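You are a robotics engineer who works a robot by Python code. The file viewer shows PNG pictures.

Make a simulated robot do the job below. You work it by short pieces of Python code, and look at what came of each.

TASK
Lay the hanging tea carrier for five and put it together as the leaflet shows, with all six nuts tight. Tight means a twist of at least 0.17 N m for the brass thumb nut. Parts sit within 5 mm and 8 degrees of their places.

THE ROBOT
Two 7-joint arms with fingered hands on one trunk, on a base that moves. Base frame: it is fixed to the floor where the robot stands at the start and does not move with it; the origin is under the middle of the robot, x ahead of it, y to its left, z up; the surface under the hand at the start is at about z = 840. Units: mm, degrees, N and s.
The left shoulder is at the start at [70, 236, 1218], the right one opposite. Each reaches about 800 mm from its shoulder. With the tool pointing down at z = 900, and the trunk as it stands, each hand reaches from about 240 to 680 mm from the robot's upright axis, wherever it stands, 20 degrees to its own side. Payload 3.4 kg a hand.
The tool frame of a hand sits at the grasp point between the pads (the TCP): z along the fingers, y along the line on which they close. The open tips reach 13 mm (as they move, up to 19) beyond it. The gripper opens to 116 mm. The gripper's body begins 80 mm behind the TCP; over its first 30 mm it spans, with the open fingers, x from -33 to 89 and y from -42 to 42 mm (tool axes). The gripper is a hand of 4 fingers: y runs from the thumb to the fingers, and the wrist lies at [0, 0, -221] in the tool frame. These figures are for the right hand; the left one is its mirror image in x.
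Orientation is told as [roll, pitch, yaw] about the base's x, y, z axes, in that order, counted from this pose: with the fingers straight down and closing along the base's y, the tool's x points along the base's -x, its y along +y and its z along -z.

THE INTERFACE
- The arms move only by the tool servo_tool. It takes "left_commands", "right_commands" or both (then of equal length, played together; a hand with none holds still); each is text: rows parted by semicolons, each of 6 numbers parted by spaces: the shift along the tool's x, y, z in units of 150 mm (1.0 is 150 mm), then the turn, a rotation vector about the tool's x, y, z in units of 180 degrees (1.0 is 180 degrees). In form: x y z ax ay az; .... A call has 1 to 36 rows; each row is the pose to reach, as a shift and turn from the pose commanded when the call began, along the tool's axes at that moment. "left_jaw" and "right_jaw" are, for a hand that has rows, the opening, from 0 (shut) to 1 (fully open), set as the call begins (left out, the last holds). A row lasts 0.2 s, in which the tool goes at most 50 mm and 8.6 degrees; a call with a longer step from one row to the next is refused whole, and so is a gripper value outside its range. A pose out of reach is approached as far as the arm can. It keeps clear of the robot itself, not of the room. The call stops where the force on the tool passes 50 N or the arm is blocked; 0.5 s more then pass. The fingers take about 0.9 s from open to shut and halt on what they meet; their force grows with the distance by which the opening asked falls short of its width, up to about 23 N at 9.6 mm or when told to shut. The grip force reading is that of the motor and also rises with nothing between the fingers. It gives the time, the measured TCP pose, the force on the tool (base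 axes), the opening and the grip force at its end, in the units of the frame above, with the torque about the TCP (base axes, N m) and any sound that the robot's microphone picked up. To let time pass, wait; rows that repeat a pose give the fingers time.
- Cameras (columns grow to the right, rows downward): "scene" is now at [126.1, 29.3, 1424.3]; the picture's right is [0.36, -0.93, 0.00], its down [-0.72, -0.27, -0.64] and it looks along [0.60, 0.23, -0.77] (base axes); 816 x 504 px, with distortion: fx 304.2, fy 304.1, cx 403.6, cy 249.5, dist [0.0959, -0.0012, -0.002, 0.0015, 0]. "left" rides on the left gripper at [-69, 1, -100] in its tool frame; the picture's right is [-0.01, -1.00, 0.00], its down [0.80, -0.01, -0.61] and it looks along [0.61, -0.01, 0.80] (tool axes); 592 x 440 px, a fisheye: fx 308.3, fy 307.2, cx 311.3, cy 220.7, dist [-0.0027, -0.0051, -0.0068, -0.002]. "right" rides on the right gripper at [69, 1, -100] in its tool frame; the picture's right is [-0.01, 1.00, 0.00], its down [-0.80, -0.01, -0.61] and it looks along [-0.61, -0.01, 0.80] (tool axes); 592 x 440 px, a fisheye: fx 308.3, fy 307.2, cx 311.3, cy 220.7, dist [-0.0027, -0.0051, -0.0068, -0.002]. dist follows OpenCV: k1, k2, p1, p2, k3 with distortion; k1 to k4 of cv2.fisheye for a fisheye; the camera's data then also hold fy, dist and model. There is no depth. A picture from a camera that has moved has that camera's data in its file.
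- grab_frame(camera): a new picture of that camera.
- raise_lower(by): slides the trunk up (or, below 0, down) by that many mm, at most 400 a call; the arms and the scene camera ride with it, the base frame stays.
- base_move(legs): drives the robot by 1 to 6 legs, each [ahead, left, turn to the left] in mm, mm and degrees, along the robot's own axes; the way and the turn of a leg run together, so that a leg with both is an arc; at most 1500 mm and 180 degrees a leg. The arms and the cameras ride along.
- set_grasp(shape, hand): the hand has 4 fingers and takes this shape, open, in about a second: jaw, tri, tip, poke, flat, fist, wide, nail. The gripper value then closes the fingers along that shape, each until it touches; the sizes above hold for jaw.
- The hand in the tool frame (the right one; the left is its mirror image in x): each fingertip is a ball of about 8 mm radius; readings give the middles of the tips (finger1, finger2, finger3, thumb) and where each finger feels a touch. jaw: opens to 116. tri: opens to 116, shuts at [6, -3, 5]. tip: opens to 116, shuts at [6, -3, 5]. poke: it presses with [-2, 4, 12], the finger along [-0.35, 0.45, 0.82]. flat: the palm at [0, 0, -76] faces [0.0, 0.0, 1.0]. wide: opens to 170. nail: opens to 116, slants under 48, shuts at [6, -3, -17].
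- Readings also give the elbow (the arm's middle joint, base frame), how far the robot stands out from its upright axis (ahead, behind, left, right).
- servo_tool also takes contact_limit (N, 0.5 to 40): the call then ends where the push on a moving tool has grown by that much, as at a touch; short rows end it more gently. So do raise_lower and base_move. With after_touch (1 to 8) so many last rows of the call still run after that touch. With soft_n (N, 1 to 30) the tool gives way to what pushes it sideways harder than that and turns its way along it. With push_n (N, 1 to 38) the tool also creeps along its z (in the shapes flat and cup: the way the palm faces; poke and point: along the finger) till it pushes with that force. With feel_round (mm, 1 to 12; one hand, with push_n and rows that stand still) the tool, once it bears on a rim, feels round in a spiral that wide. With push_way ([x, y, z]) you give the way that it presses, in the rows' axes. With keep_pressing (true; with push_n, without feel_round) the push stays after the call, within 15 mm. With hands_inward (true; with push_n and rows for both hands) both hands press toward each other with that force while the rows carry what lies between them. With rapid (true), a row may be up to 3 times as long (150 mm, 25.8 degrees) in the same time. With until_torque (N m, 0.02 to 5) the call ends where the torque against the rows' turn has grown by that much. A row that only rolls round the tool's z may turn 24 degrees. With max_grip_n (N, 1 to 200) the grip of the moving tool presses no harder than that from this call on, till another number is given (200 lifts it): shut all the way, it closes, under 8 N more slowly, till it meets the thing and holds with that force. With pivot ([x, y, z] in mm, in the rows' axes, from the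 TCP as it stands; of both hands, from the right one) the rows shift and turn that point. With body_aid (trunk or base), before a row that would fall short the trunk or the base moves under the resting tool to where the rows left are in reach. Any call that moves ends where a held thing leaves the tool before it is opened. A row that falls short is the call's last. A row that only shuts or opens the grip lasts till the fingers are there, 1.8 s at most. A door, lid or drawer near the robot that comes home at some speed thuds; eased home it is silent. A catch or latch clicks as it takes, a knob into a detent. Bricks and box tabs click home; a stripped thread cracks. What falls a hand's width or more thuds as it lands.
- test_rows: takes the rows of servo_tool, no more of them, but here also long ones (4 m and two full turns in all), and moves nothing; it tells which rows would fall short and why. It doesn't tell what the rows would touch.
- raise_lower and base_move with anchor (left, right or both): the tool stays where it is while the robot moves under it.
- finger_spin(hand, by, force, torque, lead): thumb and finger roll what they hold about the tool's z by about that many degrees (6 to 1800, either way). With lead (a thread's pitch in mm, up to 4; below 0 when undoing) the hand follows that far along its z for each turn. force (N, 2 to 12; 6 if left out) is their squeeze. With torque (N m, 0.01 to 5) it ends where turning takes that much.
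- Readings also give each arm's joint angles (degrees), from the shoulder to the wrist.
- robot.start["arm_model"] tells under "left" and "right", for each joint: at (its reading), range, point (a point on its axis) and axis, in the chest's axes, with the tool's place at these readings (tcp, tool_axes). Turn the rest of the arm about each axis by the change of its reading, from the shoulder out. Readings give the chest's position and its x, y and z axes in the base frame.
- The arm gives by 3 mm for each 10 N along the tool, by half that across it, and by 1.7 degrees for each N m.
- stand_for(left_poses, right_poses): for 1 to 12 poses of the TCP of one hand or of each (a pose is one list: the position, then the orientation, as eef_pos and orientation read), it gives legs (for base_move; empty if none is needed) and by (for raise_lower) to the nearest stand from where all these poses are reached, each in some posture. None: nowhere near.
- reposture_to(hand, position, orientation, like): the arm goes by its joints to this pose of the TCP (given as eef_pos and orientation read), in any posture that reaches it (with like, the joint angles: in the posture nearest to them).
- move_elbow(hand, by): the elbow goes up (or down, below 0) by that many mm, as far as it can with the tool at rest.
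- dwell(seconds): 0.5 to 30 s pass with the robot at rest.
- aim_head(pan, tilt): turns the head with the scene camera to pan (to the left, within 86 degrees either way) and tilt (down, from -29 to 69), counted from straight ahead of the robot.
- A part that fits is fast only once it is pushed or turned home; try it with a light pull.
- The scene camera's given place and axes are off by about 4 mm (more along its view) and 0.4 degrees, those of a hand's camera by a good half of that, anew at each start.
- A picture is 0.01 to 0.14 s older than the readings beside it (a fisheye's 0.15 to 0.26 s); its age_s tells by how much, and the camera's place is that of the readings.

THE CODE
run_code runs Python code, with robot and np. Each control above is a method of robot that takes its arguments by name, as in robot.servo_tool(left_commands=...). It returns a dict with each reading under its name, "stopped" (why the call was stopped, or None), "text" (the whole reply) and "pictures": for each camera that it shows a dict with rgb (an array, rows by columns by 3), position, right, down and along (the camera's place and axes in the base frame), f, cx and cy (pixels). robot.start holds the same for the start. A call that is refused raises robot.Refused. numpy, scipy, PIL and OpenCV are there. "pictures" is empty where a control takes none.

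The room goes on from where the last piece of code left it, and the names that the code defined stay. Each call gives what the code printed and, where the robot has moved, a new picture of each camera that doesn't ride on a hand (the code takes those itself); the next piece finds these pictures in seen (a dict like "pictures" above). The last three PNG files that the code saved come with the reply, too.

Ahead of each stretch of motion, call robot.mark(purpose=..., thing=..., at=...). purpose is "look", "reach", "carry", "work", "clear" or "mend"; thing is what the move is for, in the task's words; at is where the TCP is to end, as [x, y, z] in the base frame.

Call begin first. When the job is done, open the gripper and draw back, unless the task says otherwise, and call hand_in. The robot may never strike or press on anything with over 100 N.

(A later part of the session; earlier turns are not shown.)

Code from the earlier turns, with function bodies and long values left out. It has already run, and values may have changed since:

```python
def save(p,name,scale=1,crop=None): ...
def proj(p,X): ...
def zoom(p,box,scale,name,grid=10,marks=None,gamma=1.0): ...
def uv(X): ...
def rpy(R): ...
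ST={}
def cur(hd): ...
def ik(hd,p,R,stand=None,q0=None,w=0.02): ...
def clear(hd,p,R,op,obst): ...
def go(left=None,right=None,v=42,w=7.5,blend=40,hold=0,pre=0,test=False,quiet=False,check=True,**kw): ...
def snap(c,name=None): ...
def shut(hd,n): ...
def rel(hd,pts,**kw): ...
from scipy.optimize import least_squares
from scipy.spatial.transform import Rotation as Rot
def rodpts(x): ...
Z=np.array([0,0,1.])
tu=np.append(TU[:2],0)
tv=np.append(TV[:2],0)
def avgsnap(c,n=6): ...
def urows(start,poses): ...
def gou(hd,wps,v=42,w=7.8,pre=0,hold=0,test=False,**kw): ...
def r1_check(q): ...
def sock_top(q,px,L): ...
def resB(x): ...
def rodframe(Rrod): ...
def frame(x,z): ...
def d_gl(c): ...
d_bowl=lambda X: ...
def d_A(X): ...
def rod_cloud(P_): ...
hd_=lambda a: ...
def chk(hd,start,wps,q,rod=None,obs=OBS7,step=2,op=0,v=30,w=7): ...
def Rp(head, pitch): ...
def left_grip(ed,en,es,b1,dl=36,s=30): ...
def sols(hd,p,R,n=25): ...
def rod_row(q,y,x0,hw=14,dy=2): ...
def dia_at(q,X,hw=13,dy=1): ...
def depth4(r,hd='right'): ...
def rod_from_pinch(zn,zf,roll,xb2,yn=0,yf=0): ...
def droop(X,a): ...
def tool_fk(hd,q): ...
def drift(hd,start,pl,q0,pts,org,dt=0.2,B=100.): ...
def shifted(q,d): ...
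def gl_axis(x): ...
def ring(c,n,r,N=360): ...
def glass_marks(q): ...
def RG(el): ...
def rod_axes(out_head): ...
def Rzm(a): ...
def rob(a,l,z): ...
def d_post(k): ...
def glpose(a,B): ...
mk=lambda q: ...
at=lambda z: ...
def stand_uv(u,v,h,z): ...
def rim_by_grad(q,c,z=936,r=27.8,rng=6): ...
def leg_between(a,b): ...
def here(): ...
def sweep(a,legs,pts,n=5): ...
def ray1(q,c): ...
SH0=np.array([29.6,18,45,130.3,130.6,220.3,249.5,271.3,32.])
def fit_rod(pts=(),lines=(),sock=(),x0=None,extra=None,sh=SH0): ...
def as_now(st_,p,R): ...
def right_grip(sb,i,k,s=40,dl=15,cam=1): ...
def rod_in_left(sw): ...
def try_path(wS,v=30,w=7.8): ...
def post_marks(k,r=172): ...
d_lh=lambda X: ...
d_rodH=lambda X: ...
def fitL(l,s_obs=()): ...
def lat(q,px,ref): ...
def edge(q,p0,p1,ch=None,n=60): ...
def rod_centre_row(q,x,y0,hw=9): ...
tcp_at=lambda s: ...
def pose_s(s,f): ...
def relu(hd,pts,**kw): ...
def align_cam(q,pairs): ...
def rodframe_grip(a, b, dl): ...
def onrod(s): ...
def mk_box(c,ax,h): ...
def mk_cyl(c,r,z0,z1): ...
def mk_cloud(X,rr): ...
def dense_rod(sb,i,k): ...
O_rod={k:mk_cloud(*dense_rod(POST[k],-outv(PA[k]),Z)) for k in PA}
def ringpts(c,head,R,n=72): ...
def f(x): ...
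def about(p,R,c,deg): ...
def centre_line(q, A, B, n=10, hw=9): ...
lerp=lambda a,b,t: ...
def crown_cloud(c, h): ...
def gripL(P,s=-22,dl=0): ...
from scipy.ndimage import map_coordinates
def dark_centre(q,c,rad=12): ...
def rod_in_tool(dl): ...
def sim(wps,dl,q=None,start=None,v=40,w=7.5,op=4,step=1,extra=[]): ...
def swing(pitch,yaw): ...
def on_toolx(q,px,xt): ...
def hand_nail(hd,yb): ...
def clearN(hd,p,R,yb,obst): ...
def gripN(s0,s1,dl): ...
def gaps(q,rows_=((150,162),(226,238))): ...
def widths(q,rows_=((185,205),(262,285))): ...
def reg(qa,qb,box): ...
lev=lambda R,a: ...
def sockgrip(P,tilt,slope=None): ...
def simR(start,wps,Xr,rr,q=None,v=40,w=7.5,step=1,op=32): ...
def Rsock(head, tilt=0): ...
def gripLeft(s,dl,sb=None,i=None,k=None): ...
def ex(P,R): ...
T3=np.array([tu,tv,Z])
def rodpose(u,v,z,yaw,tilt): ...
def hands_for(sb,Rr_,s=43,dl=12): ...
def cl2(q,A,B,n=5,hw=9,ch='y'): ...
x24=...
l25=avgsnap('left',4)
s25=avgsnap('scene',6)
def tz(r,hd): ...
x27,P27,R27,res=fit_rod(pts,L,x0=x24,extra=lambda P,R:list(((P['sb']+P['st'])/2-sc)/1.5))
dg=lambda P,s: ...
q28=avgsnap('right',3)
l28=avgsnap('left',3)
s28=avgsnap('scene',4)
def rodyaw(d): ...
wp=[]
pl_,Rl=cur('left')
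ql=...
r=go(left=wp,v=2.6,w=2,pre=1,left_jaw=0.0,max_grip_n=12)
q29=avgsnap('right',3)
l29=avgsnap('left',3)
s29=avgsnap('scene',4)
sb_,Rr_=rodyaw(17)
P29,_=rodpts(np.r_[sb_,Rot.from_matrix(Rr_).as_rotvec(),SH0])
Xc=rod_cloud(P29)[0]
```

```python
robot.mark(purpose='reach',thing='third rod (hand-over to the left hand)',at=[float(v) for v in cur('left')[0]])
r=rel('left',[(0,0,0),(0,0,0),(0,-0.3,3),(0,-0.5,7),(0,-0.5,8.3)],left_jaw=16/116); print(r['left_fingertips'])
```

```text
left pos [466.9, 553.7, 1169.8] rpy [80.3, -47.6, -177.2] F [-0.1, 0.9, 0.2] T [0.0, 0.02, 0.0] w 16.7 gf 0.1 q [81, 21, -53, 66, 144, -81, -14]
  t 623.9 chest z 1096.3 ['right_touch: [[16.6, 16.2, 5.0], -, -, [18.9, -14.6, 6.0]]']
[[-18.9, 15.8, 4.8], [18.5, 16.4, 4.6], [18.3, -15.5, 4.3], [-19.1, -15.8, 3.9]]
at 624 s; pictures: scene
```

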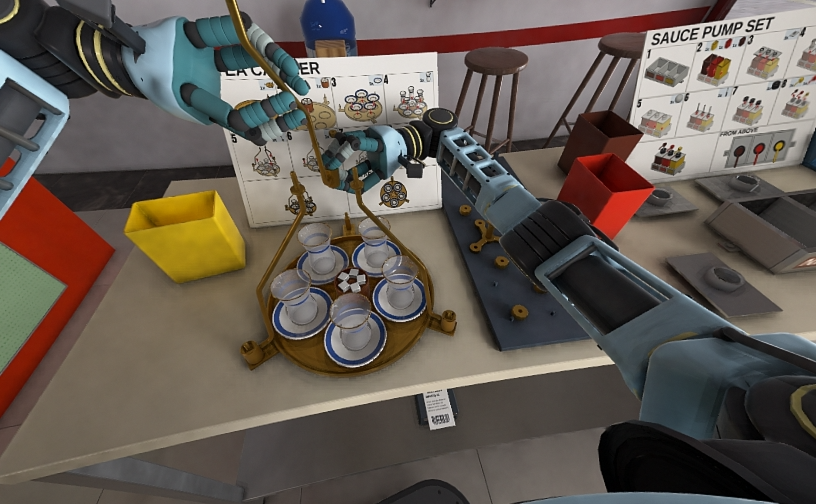

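```python
q30=avgsnap('right',4); l30=avgsnap('left',6); s30=avgsnap('scene',8)
def tealmap(q):
    im=np.asarray(q['rgb']).astype(np.float32); return (im[...,1]+im[...,2])/2-im[...,0]
def yelmap(q):
    im=np.asarray(q['rgb']).astype(np.float32); return (im[...,0]+im[...,1])/2-im[...,2]
def across(q,s_tool,yb=16,hw=26):
    """profiles across the rod's line at a ball pair, scene picture"""
    p,R=q['L']; c=p+R@np.array([s_tool,0,4.5]); a=proj(q,c)[0]; d=proj(q,c+R[:,0])[0]-a; d/=np.linalg.norm(d); nn=np.array([-d[1],d[0]])
    if nn@(proj(q,c+R[:,2])[0]-a)<0: nn=-nn
    return c,a,d,nn
s25['L']=l25['tcp']; s30['L']=l30['tcp']
for nm,q in(('a.png',s25),('b.png',s30)):
    p,R=q['L']; TL=p+np.array([[-19,16,4.5],[19,16,4.5],[19,-16,4.5],[-19,-16,4.5],[-19,0,4.5],[19,0,4.5]])@R.T; c=proj(q,p)[0].astype(int)
    zoom(q,(c[0]-28,c[1]-38,c[0]+32,c[1]+38),14,nm,marks=proj(q,TL),gamma=0.8,grid=5)
zoom(l30,(260,100,420,380),4,'c.png',gamma=0.8)
```

```text
at 624 s; pictures: a.png, b.png, c.png
```

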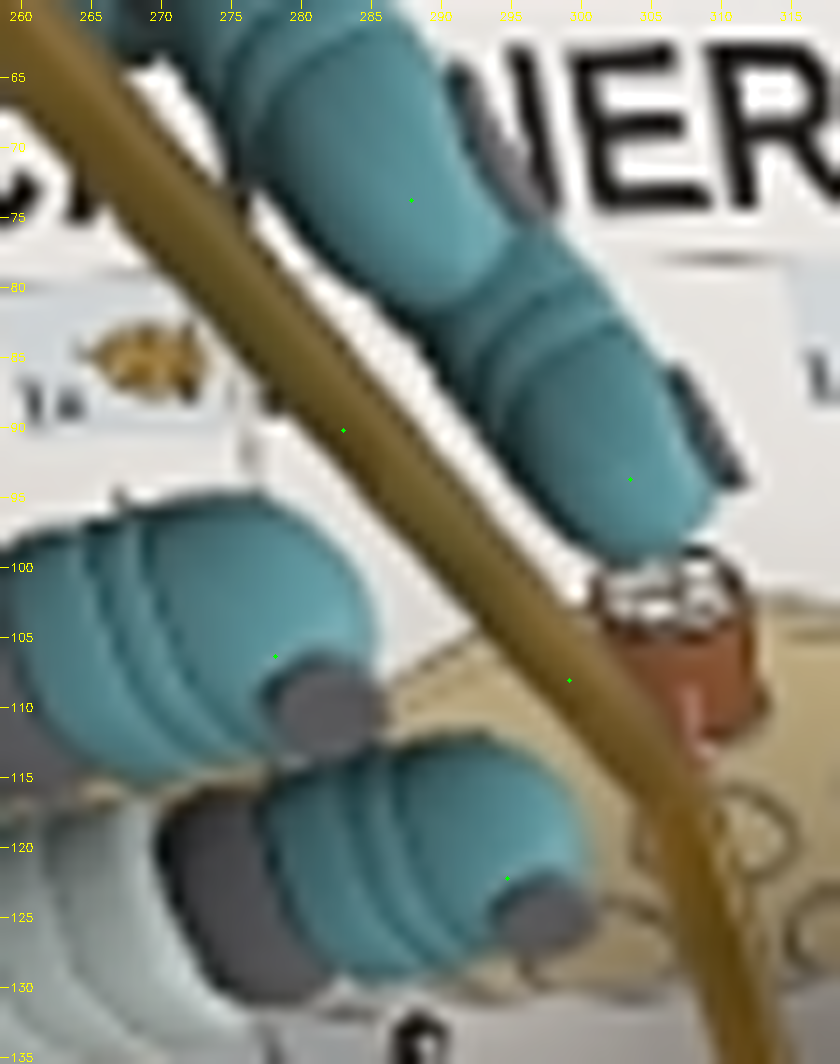

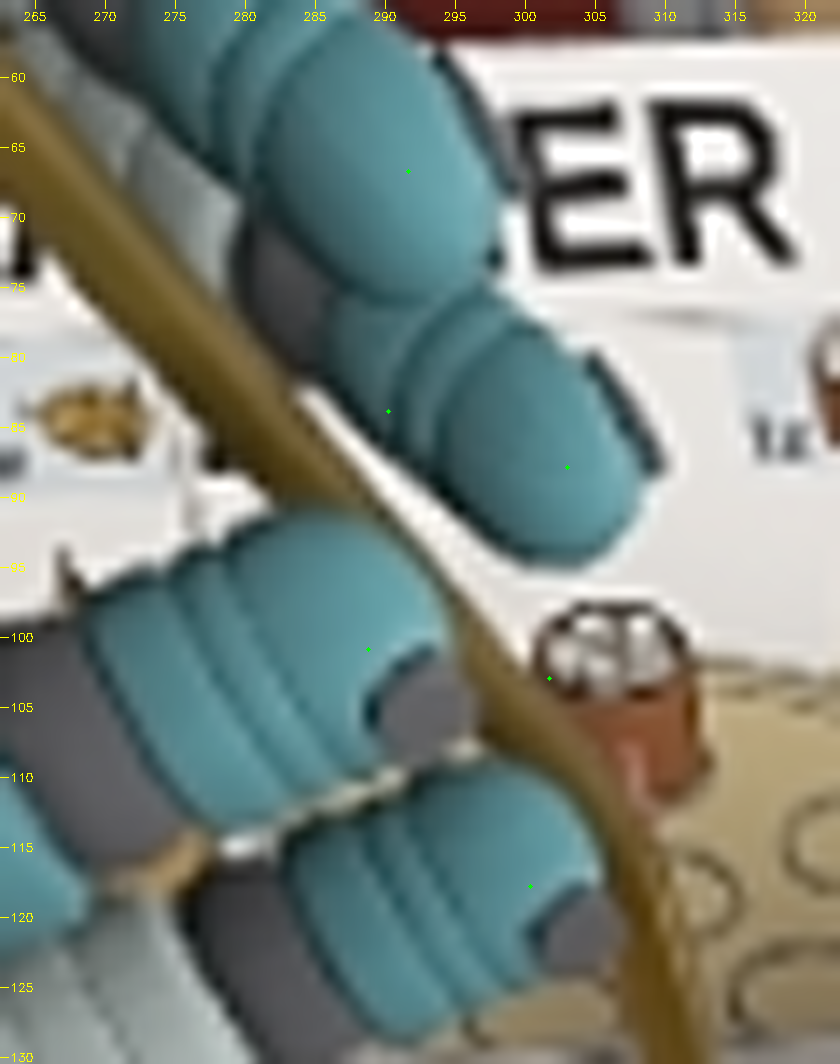

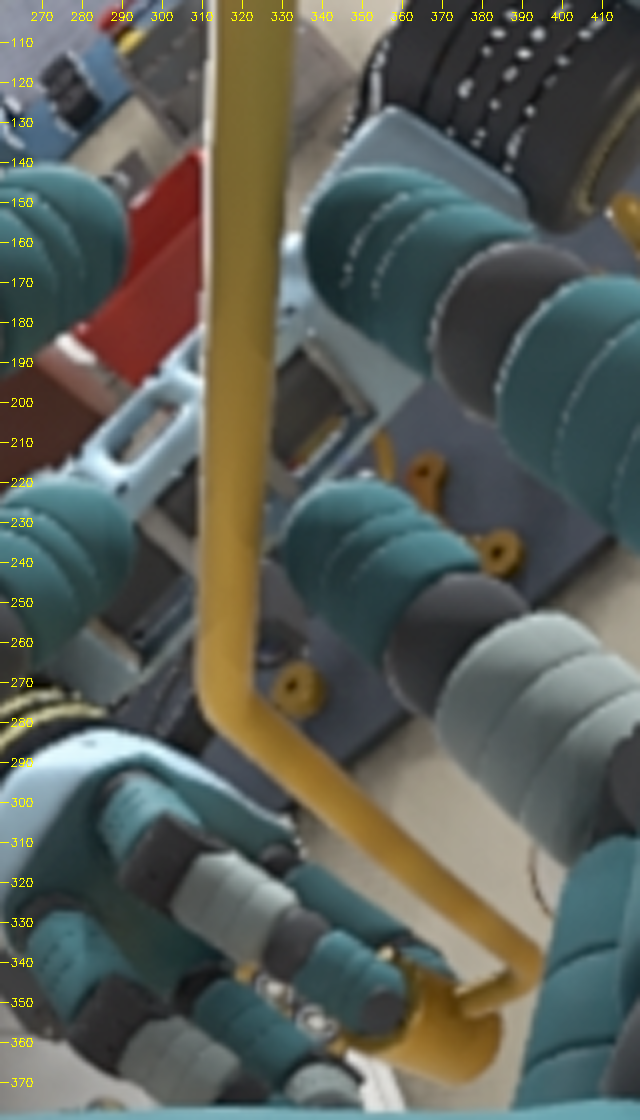

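```python
def edge_pts(q,A,B,n,hw,fn=yelmap):
    g=fn(q); out=[]
    for t in np.linspace(0,1,n):
        X_=A+(B-A)*t; a=proj(q,X_)[0]; d=proj(q,X_+(B-A)*0.01)[0]-a; d/=np.linalg.norm(d); nn=np.array([-d[1],d[0]])
        s=np.arange(-hw,hw+.01,0.1); v=np.mean([map_coordinates(g,[a[1]+s*nn[1]+k*d[1],a[0]+s*nn[0]+k*d[0]],order=1) for k in(-.5,0,.5)],0)
        w=np.clip((v-12)/18,0,1); j=int(v.argmax()); a0=j;b0=j
        while a0>0 and w[a0]>0: a0-=1
        while b0<len(v)-1 and w[b0]>0: b0+=1
        if a0==0 or b0==len(v)-1: continue
        ww=w[a0:b0+1]; out.append((a+nn*(ww*s[a0:b0+1]).sum()/ww.sum(),ww.sum()*0.1*np.linalg.norm(X_-q['position'])/q['f']))
    return out
def rod_in_left(lq,sq,guess,verbose=False,xs=((-62,-30),(-12,10),(30,38))):
    """line y(x), z(x) of the diagonal in the left tool frame; returns (y,z) at x=-19 and +19"""
    p,R=lq['tcp']; x=np.array(guess,float)
    for it in range(3):
        ln=lambda t,x=x:p+R@np.array([t,(x[0]+x[2])/2+(x[2]-x[0])*t/38,(x[1]+x[3])/2+(x[3]-x[1])*t/38])
        ob=[(lq,c,w_) for c,w_ in edge_pts(lq,ln(-50),ln(34),14,17) if 5.2<w_<7.8]
        for a,b in xs: ob+=[(sq,c,w_) for c,w_ in edge_pts(sq,ln(a),ln(b),6,7) if 5.6<w_<8]
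        def f(x):
            A=p+R@np.array([-19,x[0],x[1]]); B=p+R@np.array([19,x[2],x[3]]); o=[]
            for q,c,w_ in ob:
                n=np.cross(B-A,ray1(q,c)); o.append((A-q['position'])@n/np.linalg.norm(n))
            return np.array(o)
        s=least_squares(f,x,loss='soft_l1',f_scale=0.15); x=s.x
    if verbose: print('n',sum(q is lq for q,_,_ in ob),sum(q is sq for q,_,_ in ob),'res',np.round(s.fun,1)[sum(q is lq for q,_,_ in ob):],'w',np.round([w_ for q,_,w_ in ob if q is sq],1))
    return np.round(x,2)
ref=rod_in_left(l25,s25,[0,4.5,0,4.5],True); print('first trial',ref)
now=rod_in_left(l30,s30,[-2.6,-2,-2,1],True); print('now',now, 'change',np.round(now-ref,2))
```

```text
n 11 3 res [-0.  0. -0.] w [7.6 7.9 7.7]
first trial [0.1 6.9 0.1 5.9]
code342:10: RuntimeWarning: invalid value encountered in divide
  ww=w[a0:b0+1]; out.append((a+nn*(ww*s[a0:b0+1]).sum()/ww.sum(),ww.sum()*0.1*np.linalg.norm(X_-q['position'])/q['f']))
n 0 0 res [] w []
now [  1.6 -86.    1.8 -75.4] change [  1.5 -92.9   1.7 -81.3]
at 624 s; pictures: none, as the robot has not moved
```

```python
def row_edges(q,row,x0,hw,ch='rb'):
    im=np.asarray(q['rgb']).astype(float); L_=im[row,int(x0-hw):int(x0+hw)+1]; xs=np.arange(int(x0-hw),int(x0+hw)+1)
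    c=np.median(L_[np.abs(xs-x0)<=1.5],0); out=[]
    for side in(-1,1):
        bg=L_[:2].mean(0) if side<0 else L_[-2:].mean(0); d=bg-c
        if np.linalg.norm(d)<35: return None
        t=(L_-c)@d/(d@d); j=int(np.argmin(np.abs(xs-x0)))
        while 0<=j+side<len(xs) and t[j+side]<0.5: j+=side
        if not 0<=j+side<len(xs): return None
        out.append(xs[j]+side*(0.5-t[j])/(t[j+side]-t[j]))
    return (out[0]+out[1])/2,out[1]-out[0]
def rows_on(q,rows_,p0,p1,hw):
    out=[]
    for r_ in rows_:
        x0=p0[0]+(p1[0]-p0[0])*(r_-p0[1])/(p1[1]-p0[1]); e=row_edges(q,r_,x0,hw)
        if e: out.append((round(e[0],2),r_,round(e[1],1)))
    return out
oS25=rows_on(s25,[74,76,82,91,93,95,97,99,101],(283.4,90.3),(299.3,108.1),6.3); print(oS25)
oS30=rows_on(s30,[72,74,76,78,80,82,84],(280.5,83.9),(297,103),6.6); print(oS30)
oL25=rows_on(l25,range(110,262,12),(313.5,160),(313.2,237),13); print(oL25)
oL30=rows_on(l30,range(110,262,12),(320.7,160),(316.7,237),13); print(oL30)
```

```text
[(np.float64(276.78), 82, np.float64(8.7)), (np.float64(284.84), 91, np.float64(8.4)), (np.float64(286.61), 93, np.float64(8.3)), (np.float64(288.12), 95, np.float64(8.1)), (np.float64(289.83), 97, np.float64(8.0)), (np.float64(291.75), 99, np.float64(7.9)), (np.float64(293.54), 101, np.float64(8.0))]
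[(np.float64(269.25), 72, np.float64(11.2)), (np.float64(271.93), 74, np.float64(9.0)), (np.float64(273.66), 76, np.float64(10.3)), (np.float64(275.39), 78, np.float64(10.0)), (np.float64(277.08), 80, np.float64(9.5)), (np.float64(277.13), 82, np.float64(6.3)), (np.float64(280.08), 84, np.float64(8.7))]
[(np.float64(314.95), 110, np.float64(17.9)), (np.float64(314.61), 122, np.float64(18.0)), (np.float64(311.7), 134, np.float64(21.3)), (np.float64(312.13), 146, np.float64(19.9)), (np.float64(314.56), 158, np.float64(16.3)), (np.float64(314.59), 170, np.float64(15.9)), (np.float64(314.33), 182, np.float64(15.2)), (np.float64(314.29), 194, np.float64(14.7)), (np.float64(313.33), 206, np.float64(15.7)), (np.float64(312.36), 218, np.float64(15.6)), (np.float64(311.21), 230, np.float64(13.5)), (np.float64(313.32), 242, np.float64(15.5)), (np.float64(312.42), 254, np.float64(14.0))]
[(np.float64(322.24), 110, np.float64(22.0)), (np.float64(322.19), 122, np.float64(21.2)), (np.float64(322.08), 134, np.float64(17.1)), (np.float64(320.59), 146, np.float64(22.3)), (np.float64(320.26), 158, np.float64(21.4)), (np.float64(319.7), 170, np.float64(20.0)), (np.float64(318.04), 182, np.float64(21.3)), (np.float64(319.26), 194, np.float64(17.5)), (np.float64(318.81), 206, np.float64(16.2)), (np.float64(317.28), 218, np.float64(14.3)), (np.float64(316.18), 230, np.float64(14.3)), (np.float64(314.73), 242, np.float64(16.6)), (np.float64(315.66), 254, np.float64(15.0))]
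at 624 s; pictures: none, as the robot has not moved
```

```python
def solve_line(lq,oL,sq,oS):
    p,R=lq['tcp']; ob=[(lq,(c[0],c[1])) for c in oL]+[(sq,(c[0],c[1])) for c in oS]
    def f(x):
        A=p+R@np.array([-19,x[0],x[1]]); B=p+R@np.array([19,x[2],x[3]]); o=[]
        for q,c in ob:
            n=np.cross(B-A,ray1(q,c)); o.append((A-q['position'])@n/np.linalg.norm(n))
        return np.array(o)
    s=least_squares(f,[0,4,0,4],loss='soft_l1',f_scale=0.1); return np.round(s.x,2),np.round(s.fun,1)
ref,res=solve_line(l25,[(314.5,110),(313.9,160),(313.0,237)],s25,oS25+[(299.6,108.1)]); print(ref,res)
now,res=solve_line(l30,[(322.6,110),(320.5,160),(316.4,237)],s30,[(271.7,74),(273.4,76),(275.1,78),(276.8,80),(280.2,84),(297.0,103)]); print(now,res,np.round(now-ref,2))
```

```text
[-0.1  6.2 -0.1  5.6] [-0.   0.  -0.   0.1 -0.1 -0.1  0.1  0.1 -0.  -0.1  0. ]
[-2.2 -4.2 -1.6  0.2] [ 0.  -0.1  0.  -0.1 -0.   0.   0.   0.1 -0. ] [ -2.1 -10.4  -1.4  -5.4]
at 624 s; pictures: none, as the robot has not moved
```

```python
pl_,Rl=l30['tcp']; pr2,Rr2=cur('right'); sc=pr2+Rr2@np.array([18.5,0.8,4.5])
A_=pl_+Rl@np.array([-19,now[0],now[1]]); B_=pl_+Rl@np.array([19,now[2],now[3]])
def ex(P,R):
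    d=(P['b2']-P['b1']); d/=np.linalg.norm(d); o=list(((P['sb']+P['st'])/2-sc)/1.5)
    for X_ in(A_,B_): o+=list(np.cross(X_-P['b1'],d)/0.3)
    return o
x30,P30,R30,res=fit_rod([(l30,'b1',(315.5,275.5),0.6)],[(l30,('f1','b1'),(360,310.5),0.5),(s30,('f1','b1'),(310,129),0.6)],x0=x24,extra=ex); print(np.round(res,1))
print(np.round(T3@R30,3).tolist(),np.degrees(np.arctan2(R30[:,0]@tv,R30[:,0]@tu)),np.round(uv(P30['sb']),1))
b,Rb=gripLeft(43,11,P30['sb'],R30[:,0],R30[:,2]); b=b+Rb[:,2]*(4.4-5.3)
print(np.round(Rl.T@(b-pl_),1),np.round(np.degrees(Rot.from_matrix(Rl.T@Rb).as_rotvec()),1),[np.round(Rb.T@(X_-b),1) for X_ in(A_,B_)])
ql,e=ik('left',b,Rb); print(np.round(ql),e)
r=go(left=[(b,Rb)],v=6,w=3.5,left_jaw=13/116)
```

```text
[ 0.3  0.   0.2  1.  -0.9 -2.1 -0.3  0.9  0.2 -0.   0.2 -0.3 -0.5 -0.3]
[[-0.967, -0.254, 0.02], [0.254, -0.967, -0.004], [0.021, 0.001, 1.0]] 165.2680883907651 [ 276.3  465.6 1006. ]
[ 0.2 -1.2 -7.3] [ 8.1 -6.2  1.1] [array([-18.8,  -0. ,   5.2]), array([19.5,  0.2,  5.4])]
[ 87.  11. -53.  44. 146. -99. -21.] 0.01579291634595161
left pos [468.1, 561.5, 1170.4] rpy [79.4, -47.8, 173.2] F [0.0, 0.0, -0.2] T [0.03, 0.01, 0.02] w 11.6 gf 0.1 q [85, 11, -49, 46, 143, -99, -19]
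  t 625.8 chest z 1095.7 ['right_touch: [[18.5, 17.2, 3.8], -, -, [18.8, -13.7, 7.8]]']
at 626 s; pictures: scene
```

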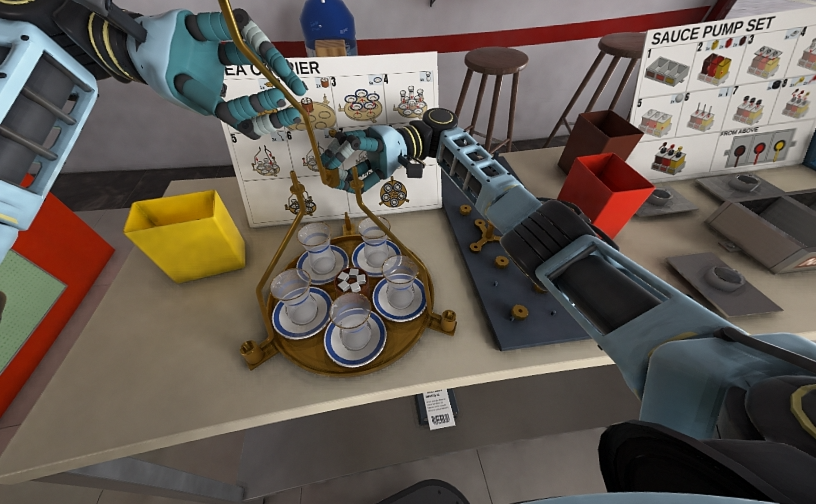

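```python
q31=avgsnap('right',4); l31=avgsnap('left',6); s31=avgsnap('scene',8)
def measure(lq,sq,tag=True):
    p,R=lq['tcp']; A,B=p+R@np.array([-19,0,5.3]),p+R@np.array([19,0,5.3]); a,b=proj(sq,[A,B]); a2,b2=proj(lq,[A,B])
    oS=rows_on(sq,range(int(a[1])-16,int(b[1])+3,2),a,b,6.3); oL=rows_on(lq,range(104,262,8),a2,b2,13)
    print([(float(x),y,float(w)) for x,y,w in oS]); print([(float(x),y,float(w)) for x,y,w in oL])
    TL=p+np.array([[-19,14.5,4.5],[19,14.5,4.5],[19,-14.5,4.5],[-19,-14.5,4.5],[-19,0,4.5],[19,0,4.5]])@R.T; c=proj(sq,p)[0].astype(int)
    zoom(sq,(c[0]-28,c[1]-38,c[0]+32,c[1]+38),14,'a.png',marks=proj(sq,TL),gamma=0.8,grid=5); zoom(lq,(280,100,360,290),6,'b.png',gamma=0.8)
    return oL,oS
oL31,oS31=measure(l31,s31)
```

```text
[(266.14, 66, 3.2), (267.65, 68, 2.3), (273.88, 74, 2.8), (275.9, 76, 3.0), (278.01, 78, 4.9), (281.8, 82, 4.7), (281.64, 84, 8.3), (284.86, 86, 5.3), (286.86, 88, 5.4), (288.85, 90, 4.8), (288.92, 92, 8.5), (291.83, 96, 1.4), (292.1, 98, 4.3), (293.59, 100, 4.1), (296.66, 102, 5.1)]
[(313.49, 104, 2.4), (313.98, 112, 1.1), (313.99, 120, 0.9), (314.03, 128, 0.8), (312.04, 152, 3.2), (313.15, 176, 0.8), (313.06, 184, 1.4), (315.66, 224, 14.5), (316.49, 232, 11.7), (313.65, 240, 17.6), (315.54, 248, 15.2), (316.18, 256, 13.6)]
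at 626 s; pictures: a.png, b.png
```

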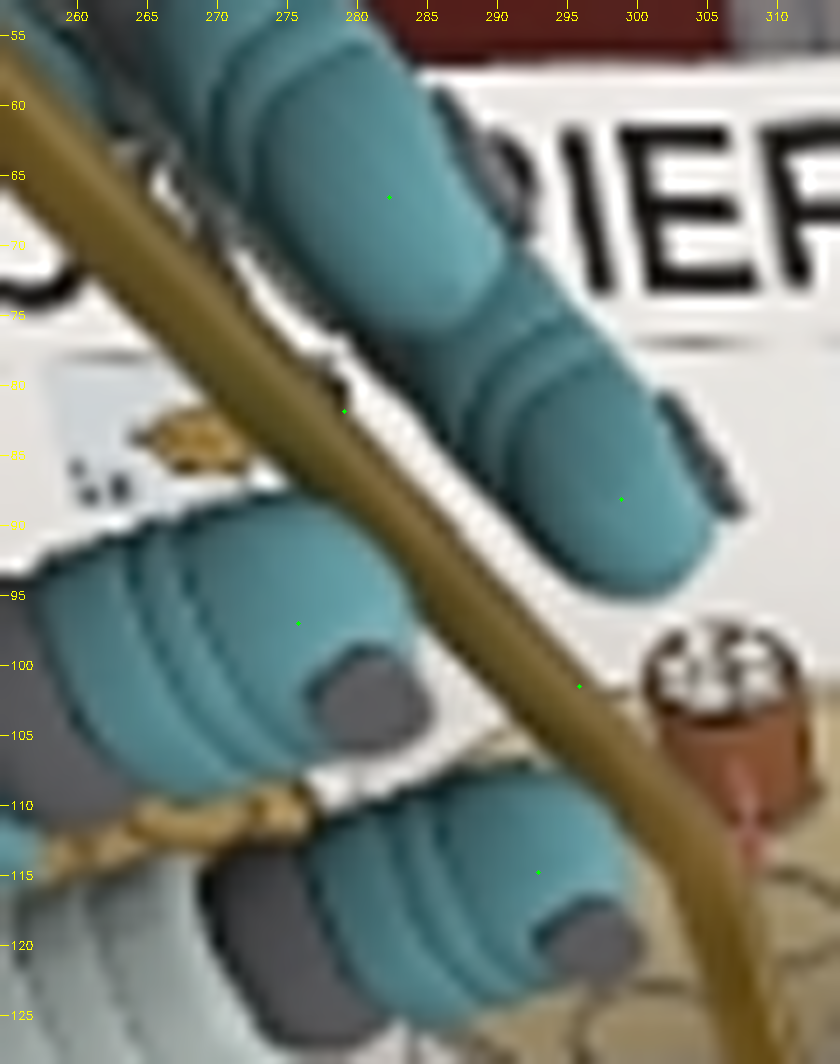

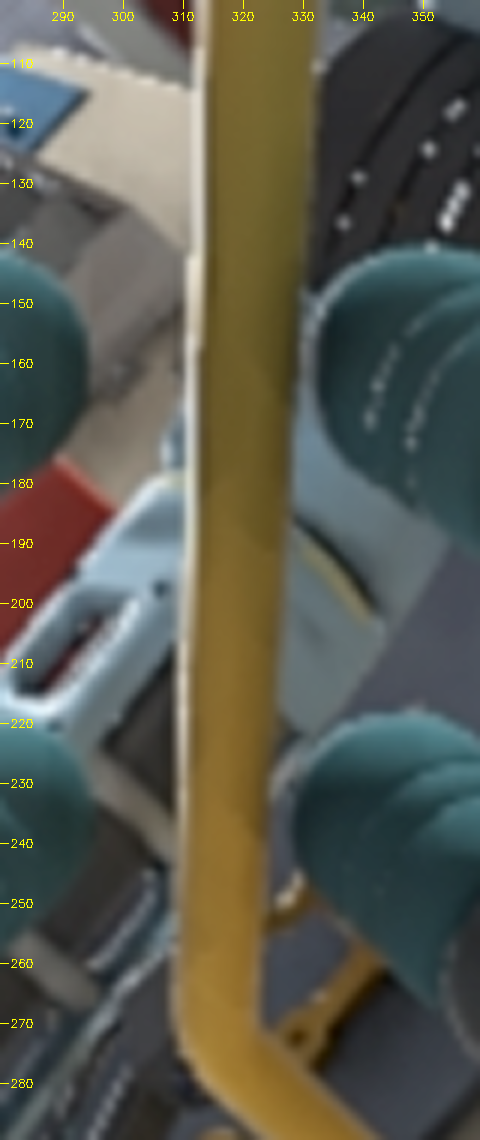

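```python
print(np.round(b,1),np.round(rpy(Rb),1))
oS=rows_on(s31,[74,76,78,96,98,100,102,104],(277.3,84),(294.3,102),6.3); print(oS)
now,res=solve_line(l31,[(322.7,110),(320.1,160),(316.3,237)],s31,[c for c in oS if 7.4<c[2]<10]+[(277.3,84)]); print(now,res,np.round(now-ref,2))
```

```text
[ 466.7  561.1 1169.7] [ 79.1 -47.6 173.4]
[(np.float64(267.51), 74, np.float64(10.1)), (np.float64(269.45), 76, np.float64(10.0)), (np.float64(271.14), 78, np.float64(9.4)), (np.float64(288.05), 96, np.float64(8.7)), (np.float64(289.86), 98, np.float64(8.8)), (np.float64(291.77), 100, np.float64(8.7)), (np.float64(293.36), 102, np.float64(8.0))]
[-2.5  3.  -1.6  3. ] [-0.   0.  -0.   0.2 -0.  -0.  -0.   0.2 -0.3] [-2.4 -3.2 -1.5 -2.6]
at 626 s; pictures: none, as the robot has not moved
```

```python
pa,Ra_=cur('left'); r=rel('left',[(0,-1.9,-2.2,0,0.3,1.2)]); print(np.round(Ra_.T@(cur('left')[0]-pa),2))
```

```text
left pos [465.8, 566.4, 1169.5] rpy [79.3, -46.3, 173.4] F [0.0, 0.0, 0.8] T [-0.01, 0.02, -0.01] w 11.6 gf 0.0 q [85, 11, -49, 47, 142, -99, -20]
  t 626.5 chest z 1095.7 ['right_touch: [[18.5, 16.3, 4.5], -, -, [18.8, -13.6, 7.2]]']
[-1.3 -3.5 -4. ]
at 627 s; pictures: scene
```

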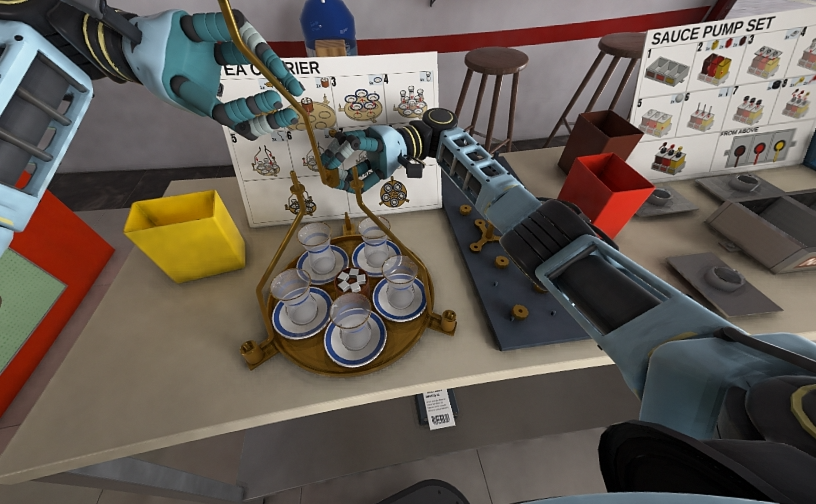

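```python
q32=avgsnap('right',4); l32=avgsnap('left',6); s32=avgsnap('scene',8); oL32,oS32=measure(l32,s32)
```

```text
[(259.58, 68, 5.6), (261.26, 70, 5.8), (262.18, 72, 7.5), (263.61, 74, 8.8), (266.75, 76, 5.9), (268.72, 78, 5.2), (270.48, 80, 5.4), (271.17, 82, 8.0), (274.33, 84, 4.8), (276.38, 86, 4.1), (277.85, 88, 5.1), (280.16, 90, 5.1), (282.2, 92, 4.6), (283.75, 94, 4.1), (285.79, 96, 4.4), (287.69, 98, 4.4), (289.41, 100, 4.1), (291.27, 102, 4.1), (293.09, 104, 4.9)]
[(316.05, 104, 16.9), (315.83, 120, 17.4), (315.86, 128, 17.4), (316.2, 136, 16.2), (316.59, 144, 16.6), (316.3, 152, 15.7), (314.43, 160, 19.5), (316.27, 168, 15.1), (316.07, 176, 14.8), (315.61, 184, 15.0), (315.41, 192, 14.7), (314.65, 200, 16.1), (315.36, 208, 14.2), (315.45, 216, 13.9), (314.13, 224, 16.1), (313.54, 232, 16.8), (313.47, 240, 14.8), (313.16, 248, 15.9), (314.49, 256, 13.3)]
at 627 s; pictures: a.png, b.png
```

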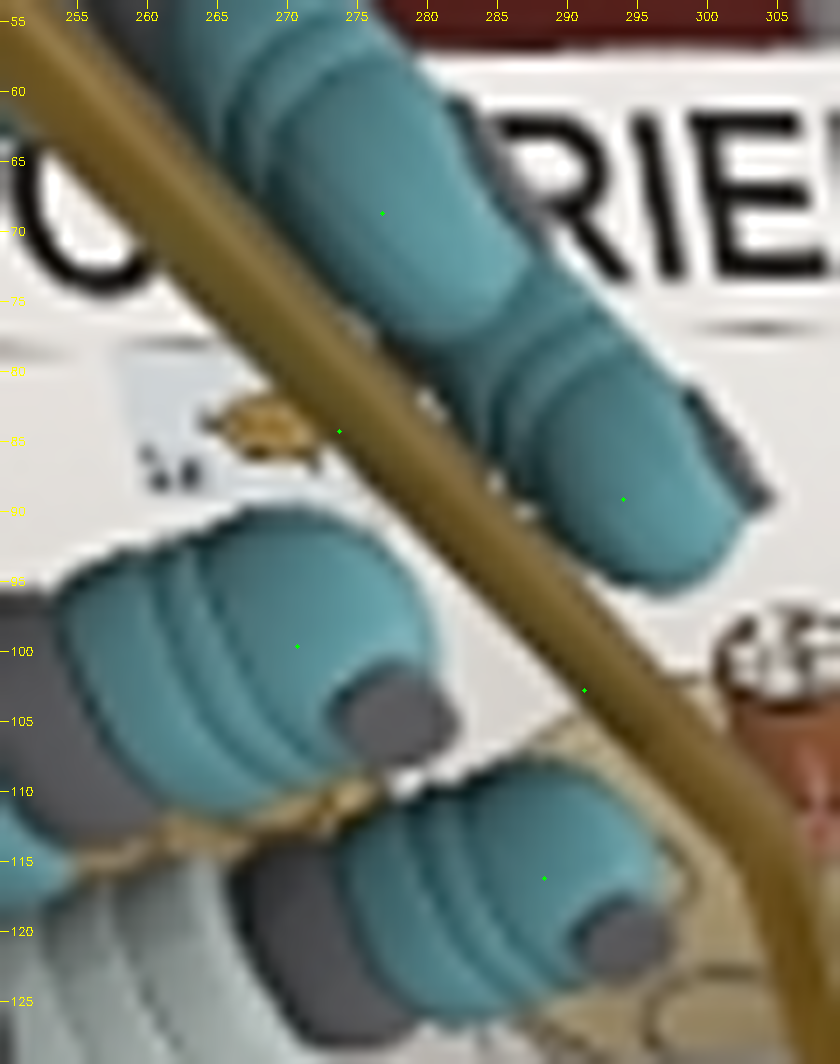

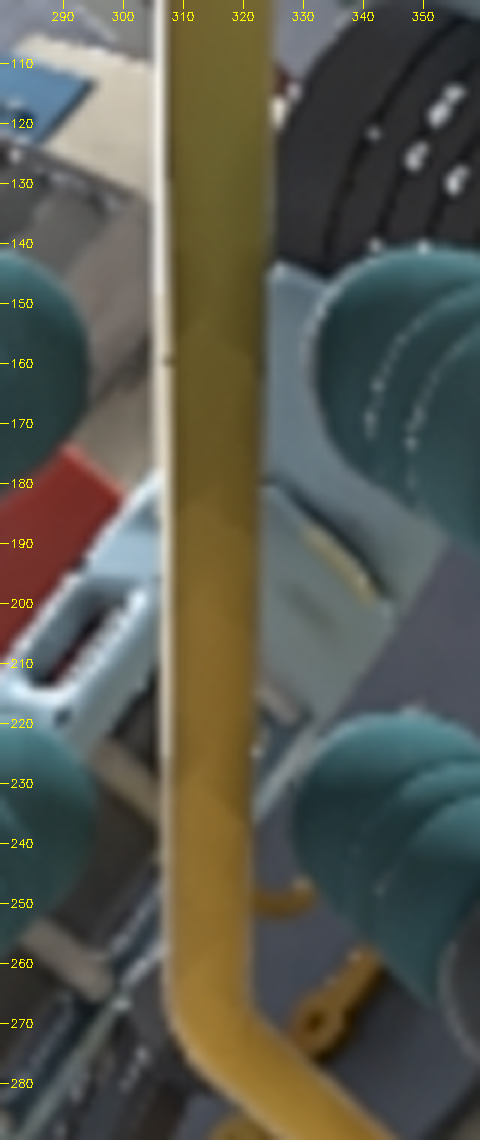

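```python
def nail_align(sq,lq,px,zn=9.5):
    p,R=lq['tcp']; rt,dn=np.array(sq['right']),np.array(sq['down'])
    def f(x):
        X_=p+np.array([[-19,x[2],zn],[19,x[2],zn],[-19,-x[2],zn],[19,-x[2],zn]])@R.T
        return (proj(shifted(sq,x[0]*rt+x[1]*dn),X_)-np.array(px)).ravel()
    s=least_squares(f,[0,0,20]); print('  nails',np.round(s.x,2),np.round(s.fun,1)); return shifted(sq,s.x[0]*rt+s.x[1]*dn)
s25n=nail_align(s25,l25,[(294.3,69.8),(309,90),(281.7,110),(297.3,125)])
s31n=nail_align(s31,l31,[(288.8,64.3),(304.6,85.2),(280.8,102.5),(296.5,120)])
s32n=nail_align(s32,l32,[(285.2,66),(301.6,85.5),(277.5,104.5),(294,120.7)])
ref,_=solve_line(l25,[(314.5,110),(313.9,160),(313.0,237)],s25n,oS25+[(299.6,108.1)]); print('trial 1',ref)
print('before',solve_line(l31,[(322.7,110),(320.1,160),(316.3,237)],s31n,[c for c in oS if 7.4<c[2]<10]+[(277.3,84)])[0])
oS=rows_on(s32,[74,76,78,80,88,90,92,94,96,98,100,102],(277.3,84),(294.3,102),6.3); print(oS)
now,res=solve_line(l32,[(315.2,110),(314.5,160),(313.8,237)],s32n,[c for c in oS if 7.6<c[2]<10]+[(277.3,84)]); print('now',now,res,np.round(now-ref,2))
```

```text
nails [ 0.   2.  19.8] [-0.4 -0.2 -0.2  0.   0.1 -0.1  0.6  0.3]
  nails [-0.5 -0.1 18.5] [-0.  -0.5 -0.   0.5 -0.4  0.2  0.5 -0.2]
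  nails [-2.4  0.6 18.4] [ 0.  -0.7 -0.2  0.7 -0.1  0.1  0.2 -0.1]
trial 1 [-0.1  3.4 -0.1  2.8]
before [-2.5  2.4 -1.6  2.4]
[(np.float64(267.16), 74, np.float64(10.3)), (np.float64(269.3), 76, np.float64(10.7)), (np.float64(271.07), 78, np.float64(10.2)), (np.float64(272.72), 80, np.float64(9.6)), (np.float64(280.53), 88, np.float64(10.4)), (np.float64(282.65), 90, np.float64(10.4)), (np.float64(284.03), 92, np.float64(9.3)), (np.float64(286.39), 94, np.float64(10.1)), (np.float64(287.75), 96, np.float64(8.9)), (np.float64(289.66), 98, np.float64(8.7)), (np.float64(291.52), 100, np.float64(8.4)), (np.float64(293.42), 102, np.float64(8.4))]
now [-0.5  5.5 -0.6  6. ] [-0.   0.  -0.   0.1  0.   0.  -0.   0.  -0.  -0.5] [-0.5  2.  -0.6  3.2]
at 627 s; pictures: none, as the robot has not moved
```

```python
r=rel('left',[(0,-0.3,2.0)])
r=shut('left',3); print(r.get('left_touch')); print('touch z near,far ; ball z',tz(r,'left'))
```

```text
left pos [465.8, 563.2, 1168.4] rpy [79.3, -46.3, 173.4] F [0.8, 0.5, 0.1] T [0.04, 0.02, -0.02] w 11.6 gf 0.1 q [85, 11, -49, 48, 142, -99, -20]
  t 627.1 chest z 1095.7 ['right_touch: [[18.4, 16.6, 4.0], -, -, [19.4, -14.4, 6.9]]']
left pos [465.6, 562.7, 1168.6] rpy [79.2, -46.3, 173.4] F [0.1, 0.2, 0.4] T [-0.02, -0.03, 0.0] w 1.1 gf 2.9 q [84, 11, -49, 48, 142, -99, -20]
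  t 628.2 chest z 1095.7 ['left_touch: [[-18.3, 4.2, 4.8], [19.0, 4.5, 6.6], [18.8, -2.6, 5.7], [-18.8, -2.5, 4.9]]', 'right_touch: [[18.1, 16.8, 3.4], -, -, [19.5, -13.7, 7.2]]']
  tips [[-19.5, 11.1, 5.5], [19.5, 9.7, 4.7], [18.7, -8.8, 5.3], [-18.7, -8.8, 4.7]]
[[-18.3, 4.2, 4.8], [19.0, 4.5, 6.6], [18.8, -2.6, 5.7], [-18.8, -2.5, 4.9]]
touch z near,far ; ball z ([4.85, 6.15], 5.05)
at 628 s; pictures: scene
```

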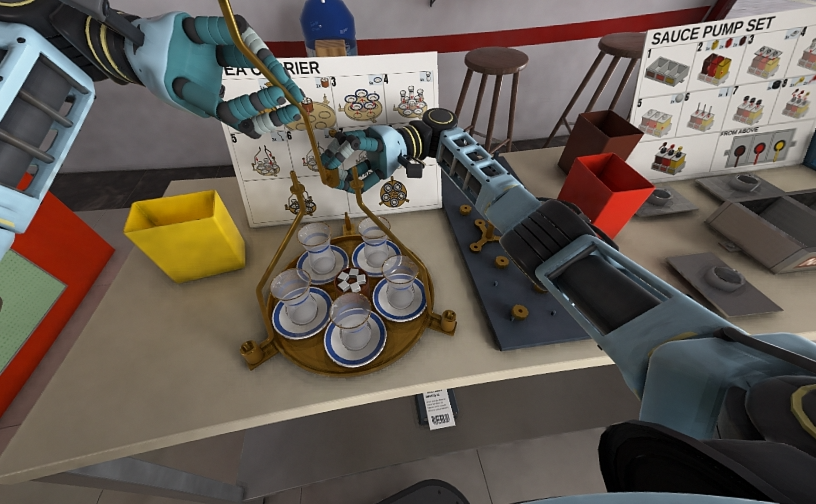

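```python
q33=avgsnap('right',4); l33=avgsnap('left',6); s33=avgsnap('scene',8); _=measure(l33,s33)
```

```text
[(262.39, 69, 9.6), (264.24, 71, 10.3), (266.61, 73, 9.3), (268.2, 75, 9.6), (269.86, 77, 9.2), (271.79, 79, 8.9), (273.47, 81, 9.3), (275.39, 83, 9.5), (277.32, 85, 10.1), (285.09, 91, 5.5), (287.26, 95, 6.9), (288.86, 97, 7.9), (290.93, 99, 8.5), (292.48, 101, 8.4), (294.22, 103, 8.3), (295.98, 105, 3.2)]
[(311.24, 104, 18.8), (311.34, 112, 19.3), (310.67, 120, 17.5), (312.83, 128, 20.7), (312.89, 136, 19.0), (311.38, 144, 16.2), (310.76, 152, 14.9), (310.5, 160, 11.8), (309.9, 168, 11.4), (312.0, 176, 16.4), (311.75, 184, 15.1), (311.44, 192, 15.0), (311.45, 200, 14.7), (311.8, 208, 15.1), (312.91, 216, 16.7), (311.33, 224, 14.6), (310.94, 232, 10.9), (310.99, 240, 8.5), (310.79, 248, 17.2), (311.67, 256, 12.5)]
at 628 s; pictures: a.png, b.png
```

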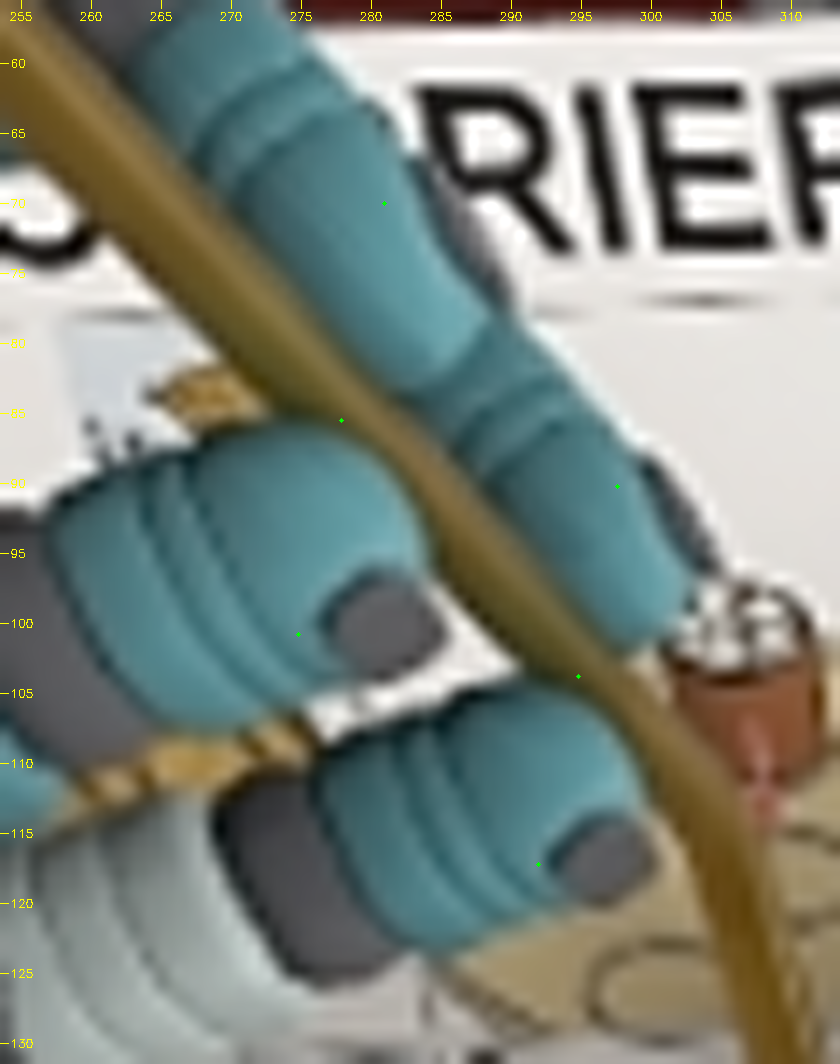

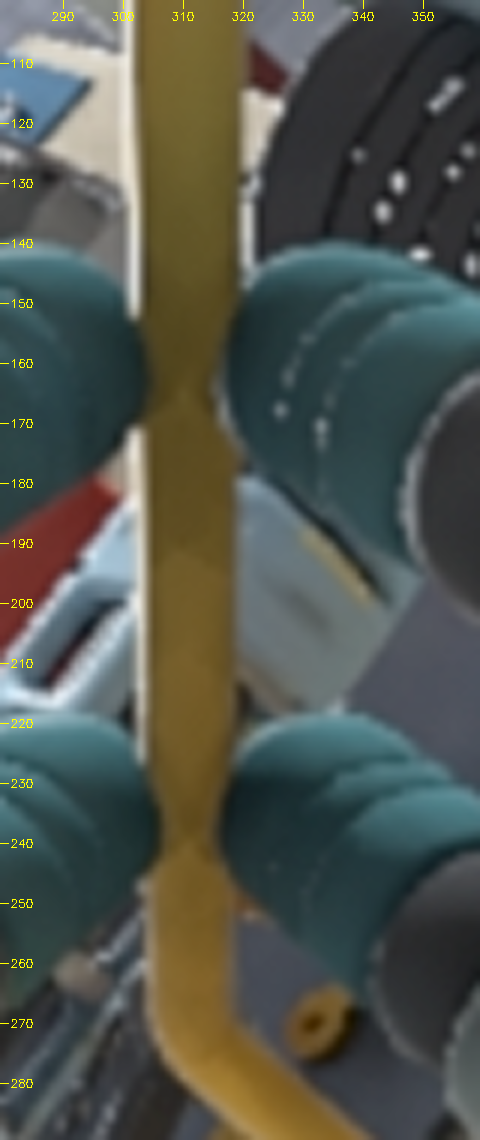

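```python
r=rel('left',[(0,0,0),(0,0,0.3,0,-0.95,0)],left_jaw=8/116)
r=shut('left',3); print(r.get('left_touch')); print('touch z near,far ; ball z',tz(r,'left'))
```

```text
left pos [464.2, 563.6, 1168.6] rpy [80.0, -46.3, 172.3] F [0.9, 0.3, -0.3] T [0.01, 0.01, 0.05] w 7.1 gf 0.0 q [84, 11, -49, 47, 143, -99, -20]
  t 629.5 chest z 1095.7 ['right_touch: [[18.3, 17.1, 4.4], -, -, [19.1, -13.9, 6.7]]']
left pos [464.0, 563.6, 1168.6] rpy [80.0, -46.3, 172.3] F [0.7, -0.7, 0.7] T [0.0, -0.05, -0.03] w 4.1 gf 2.6 q [84, 11, -49, 47, 143, -99, -20]
  t 630.5 chest z 1095.7 ['left_touch: [[-18.4, 4.5, 4.4], [18.3, 2.2, 5.1], [19.2, -4.2, 4.9], [-18.6, -2.5, 4.8]]', 'right_touch: [[18.1, 16.9, 3.7], -, -, [18.7, -13.4, 7.6]]']
  tips [[-18.6, 9.3, 5.0], [19.2, 9.2, 3.6], [19.8, -10.1, 5.5], [-18.6, -9.6, 4.8]]
[[-18.4, 4.5, 4.4], [18.3, 2.2, 5.1], [19.2, -4.2, 4.9], [-18.6, -2.5, 4.8]]
touch z near,far ; ball z ([4.6, 5.0], 4.72)
at 631 s; pictures: scene
```

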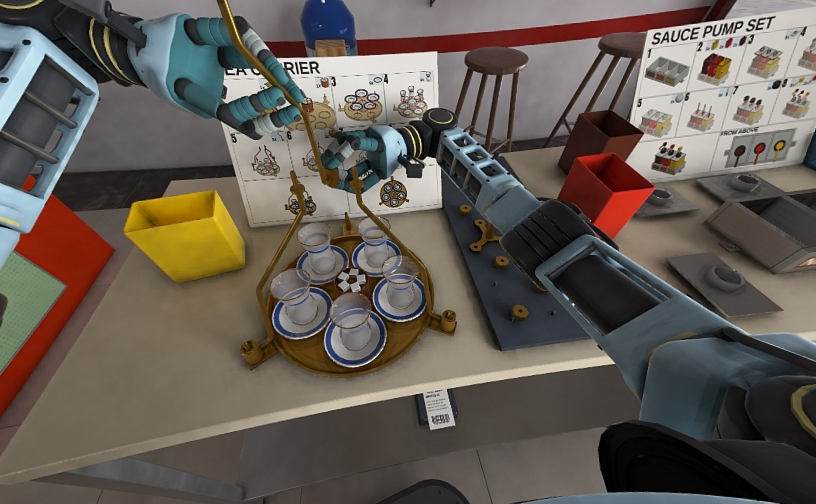

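```python
q34=avgsnap('right',4); l34=avgsnap('left',6); s34=avgsnap('scene',8); _=measure(l34,s34)
```

```text
[(287.61, 98, 4.7), (289.86, 100, 5.9), (291.59, 102, 5.8), (294.32, 104, 8.1), (294.2, 106, 7.0)]
[(313.06, 104, 18.2), (314.17, 112, 20.4), (313.08, 120, 17.8), (314.35, 128, 19.8), (313.57, 136, 17.2), (314.47, 144, 19.2), (311.17, 152, 17.8), (311.93, 160, 12.4), (312.42, 168, 13.2), (314.44, 176, 17.2), (312.9, 184, 14.5), (312.83, 192, 14.9), (312.85, 200, 14.4), (312.67, 208, 14.9), (312.52, 216, 13.8), (312.6, 224, 14.8), (312.04, 232, 12.3), (312.04, 240, 8.6), (311.57, 248, 16.2), (310.32, 256, 16.2)]
at 631 s; pictures: a.png, b.png
```

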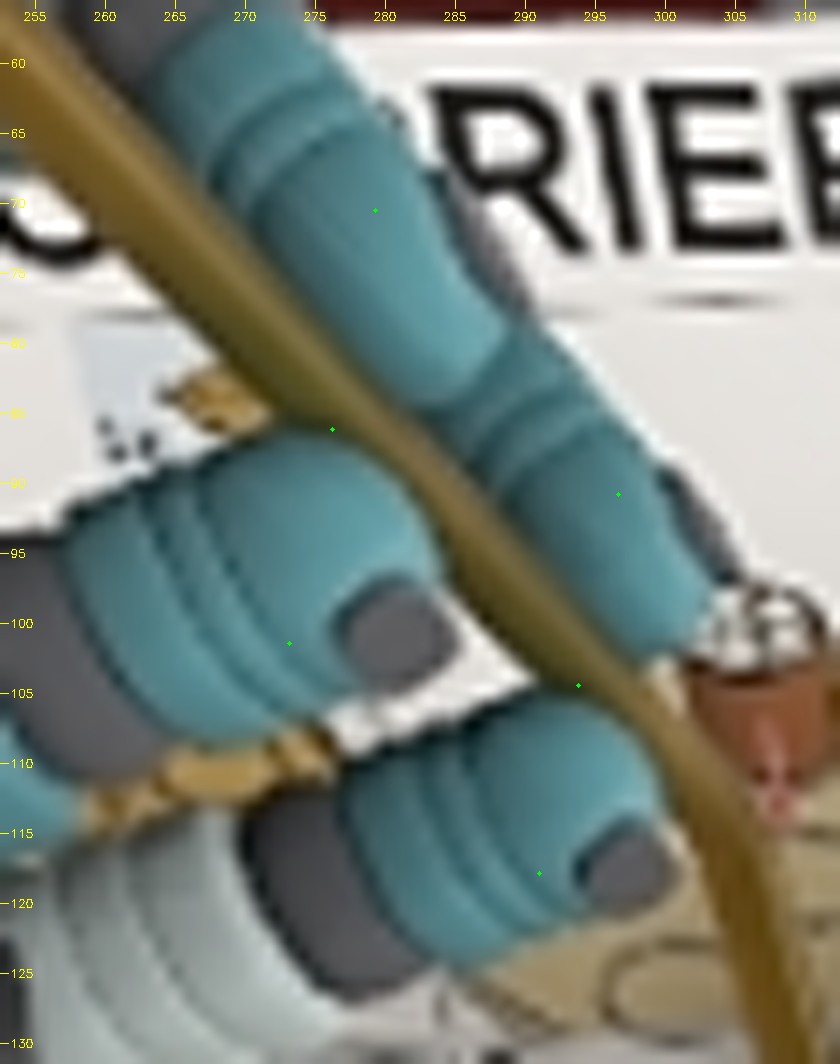

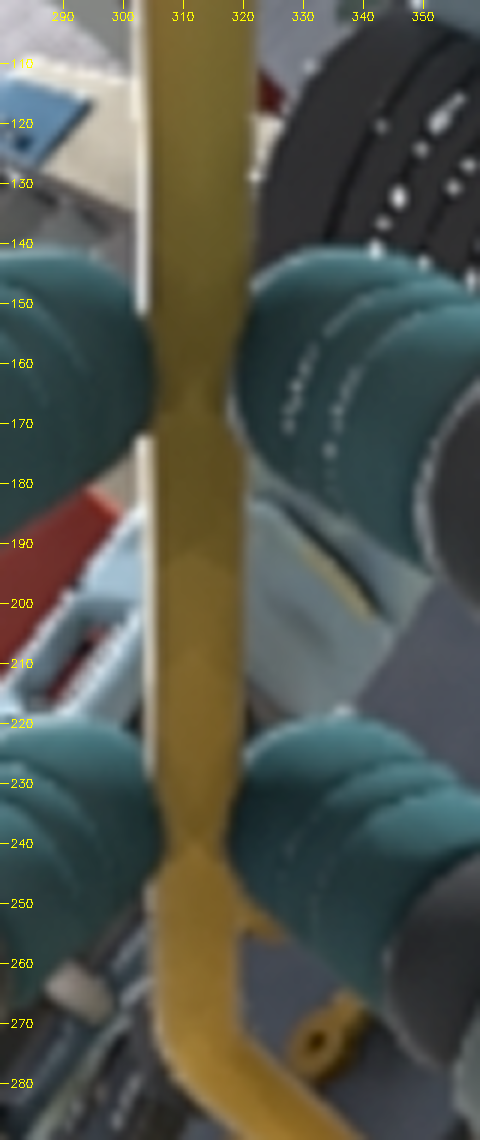

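```python
import inspect
s35=snap('scene'); l35=snap('left'); q35=snap('right')
save(s35,'a.png',2); save(l35,'b.png',2); save(q35,'c.png',2)
```

```text
at 631 s; pictures: a.png, b.png, c.png
```

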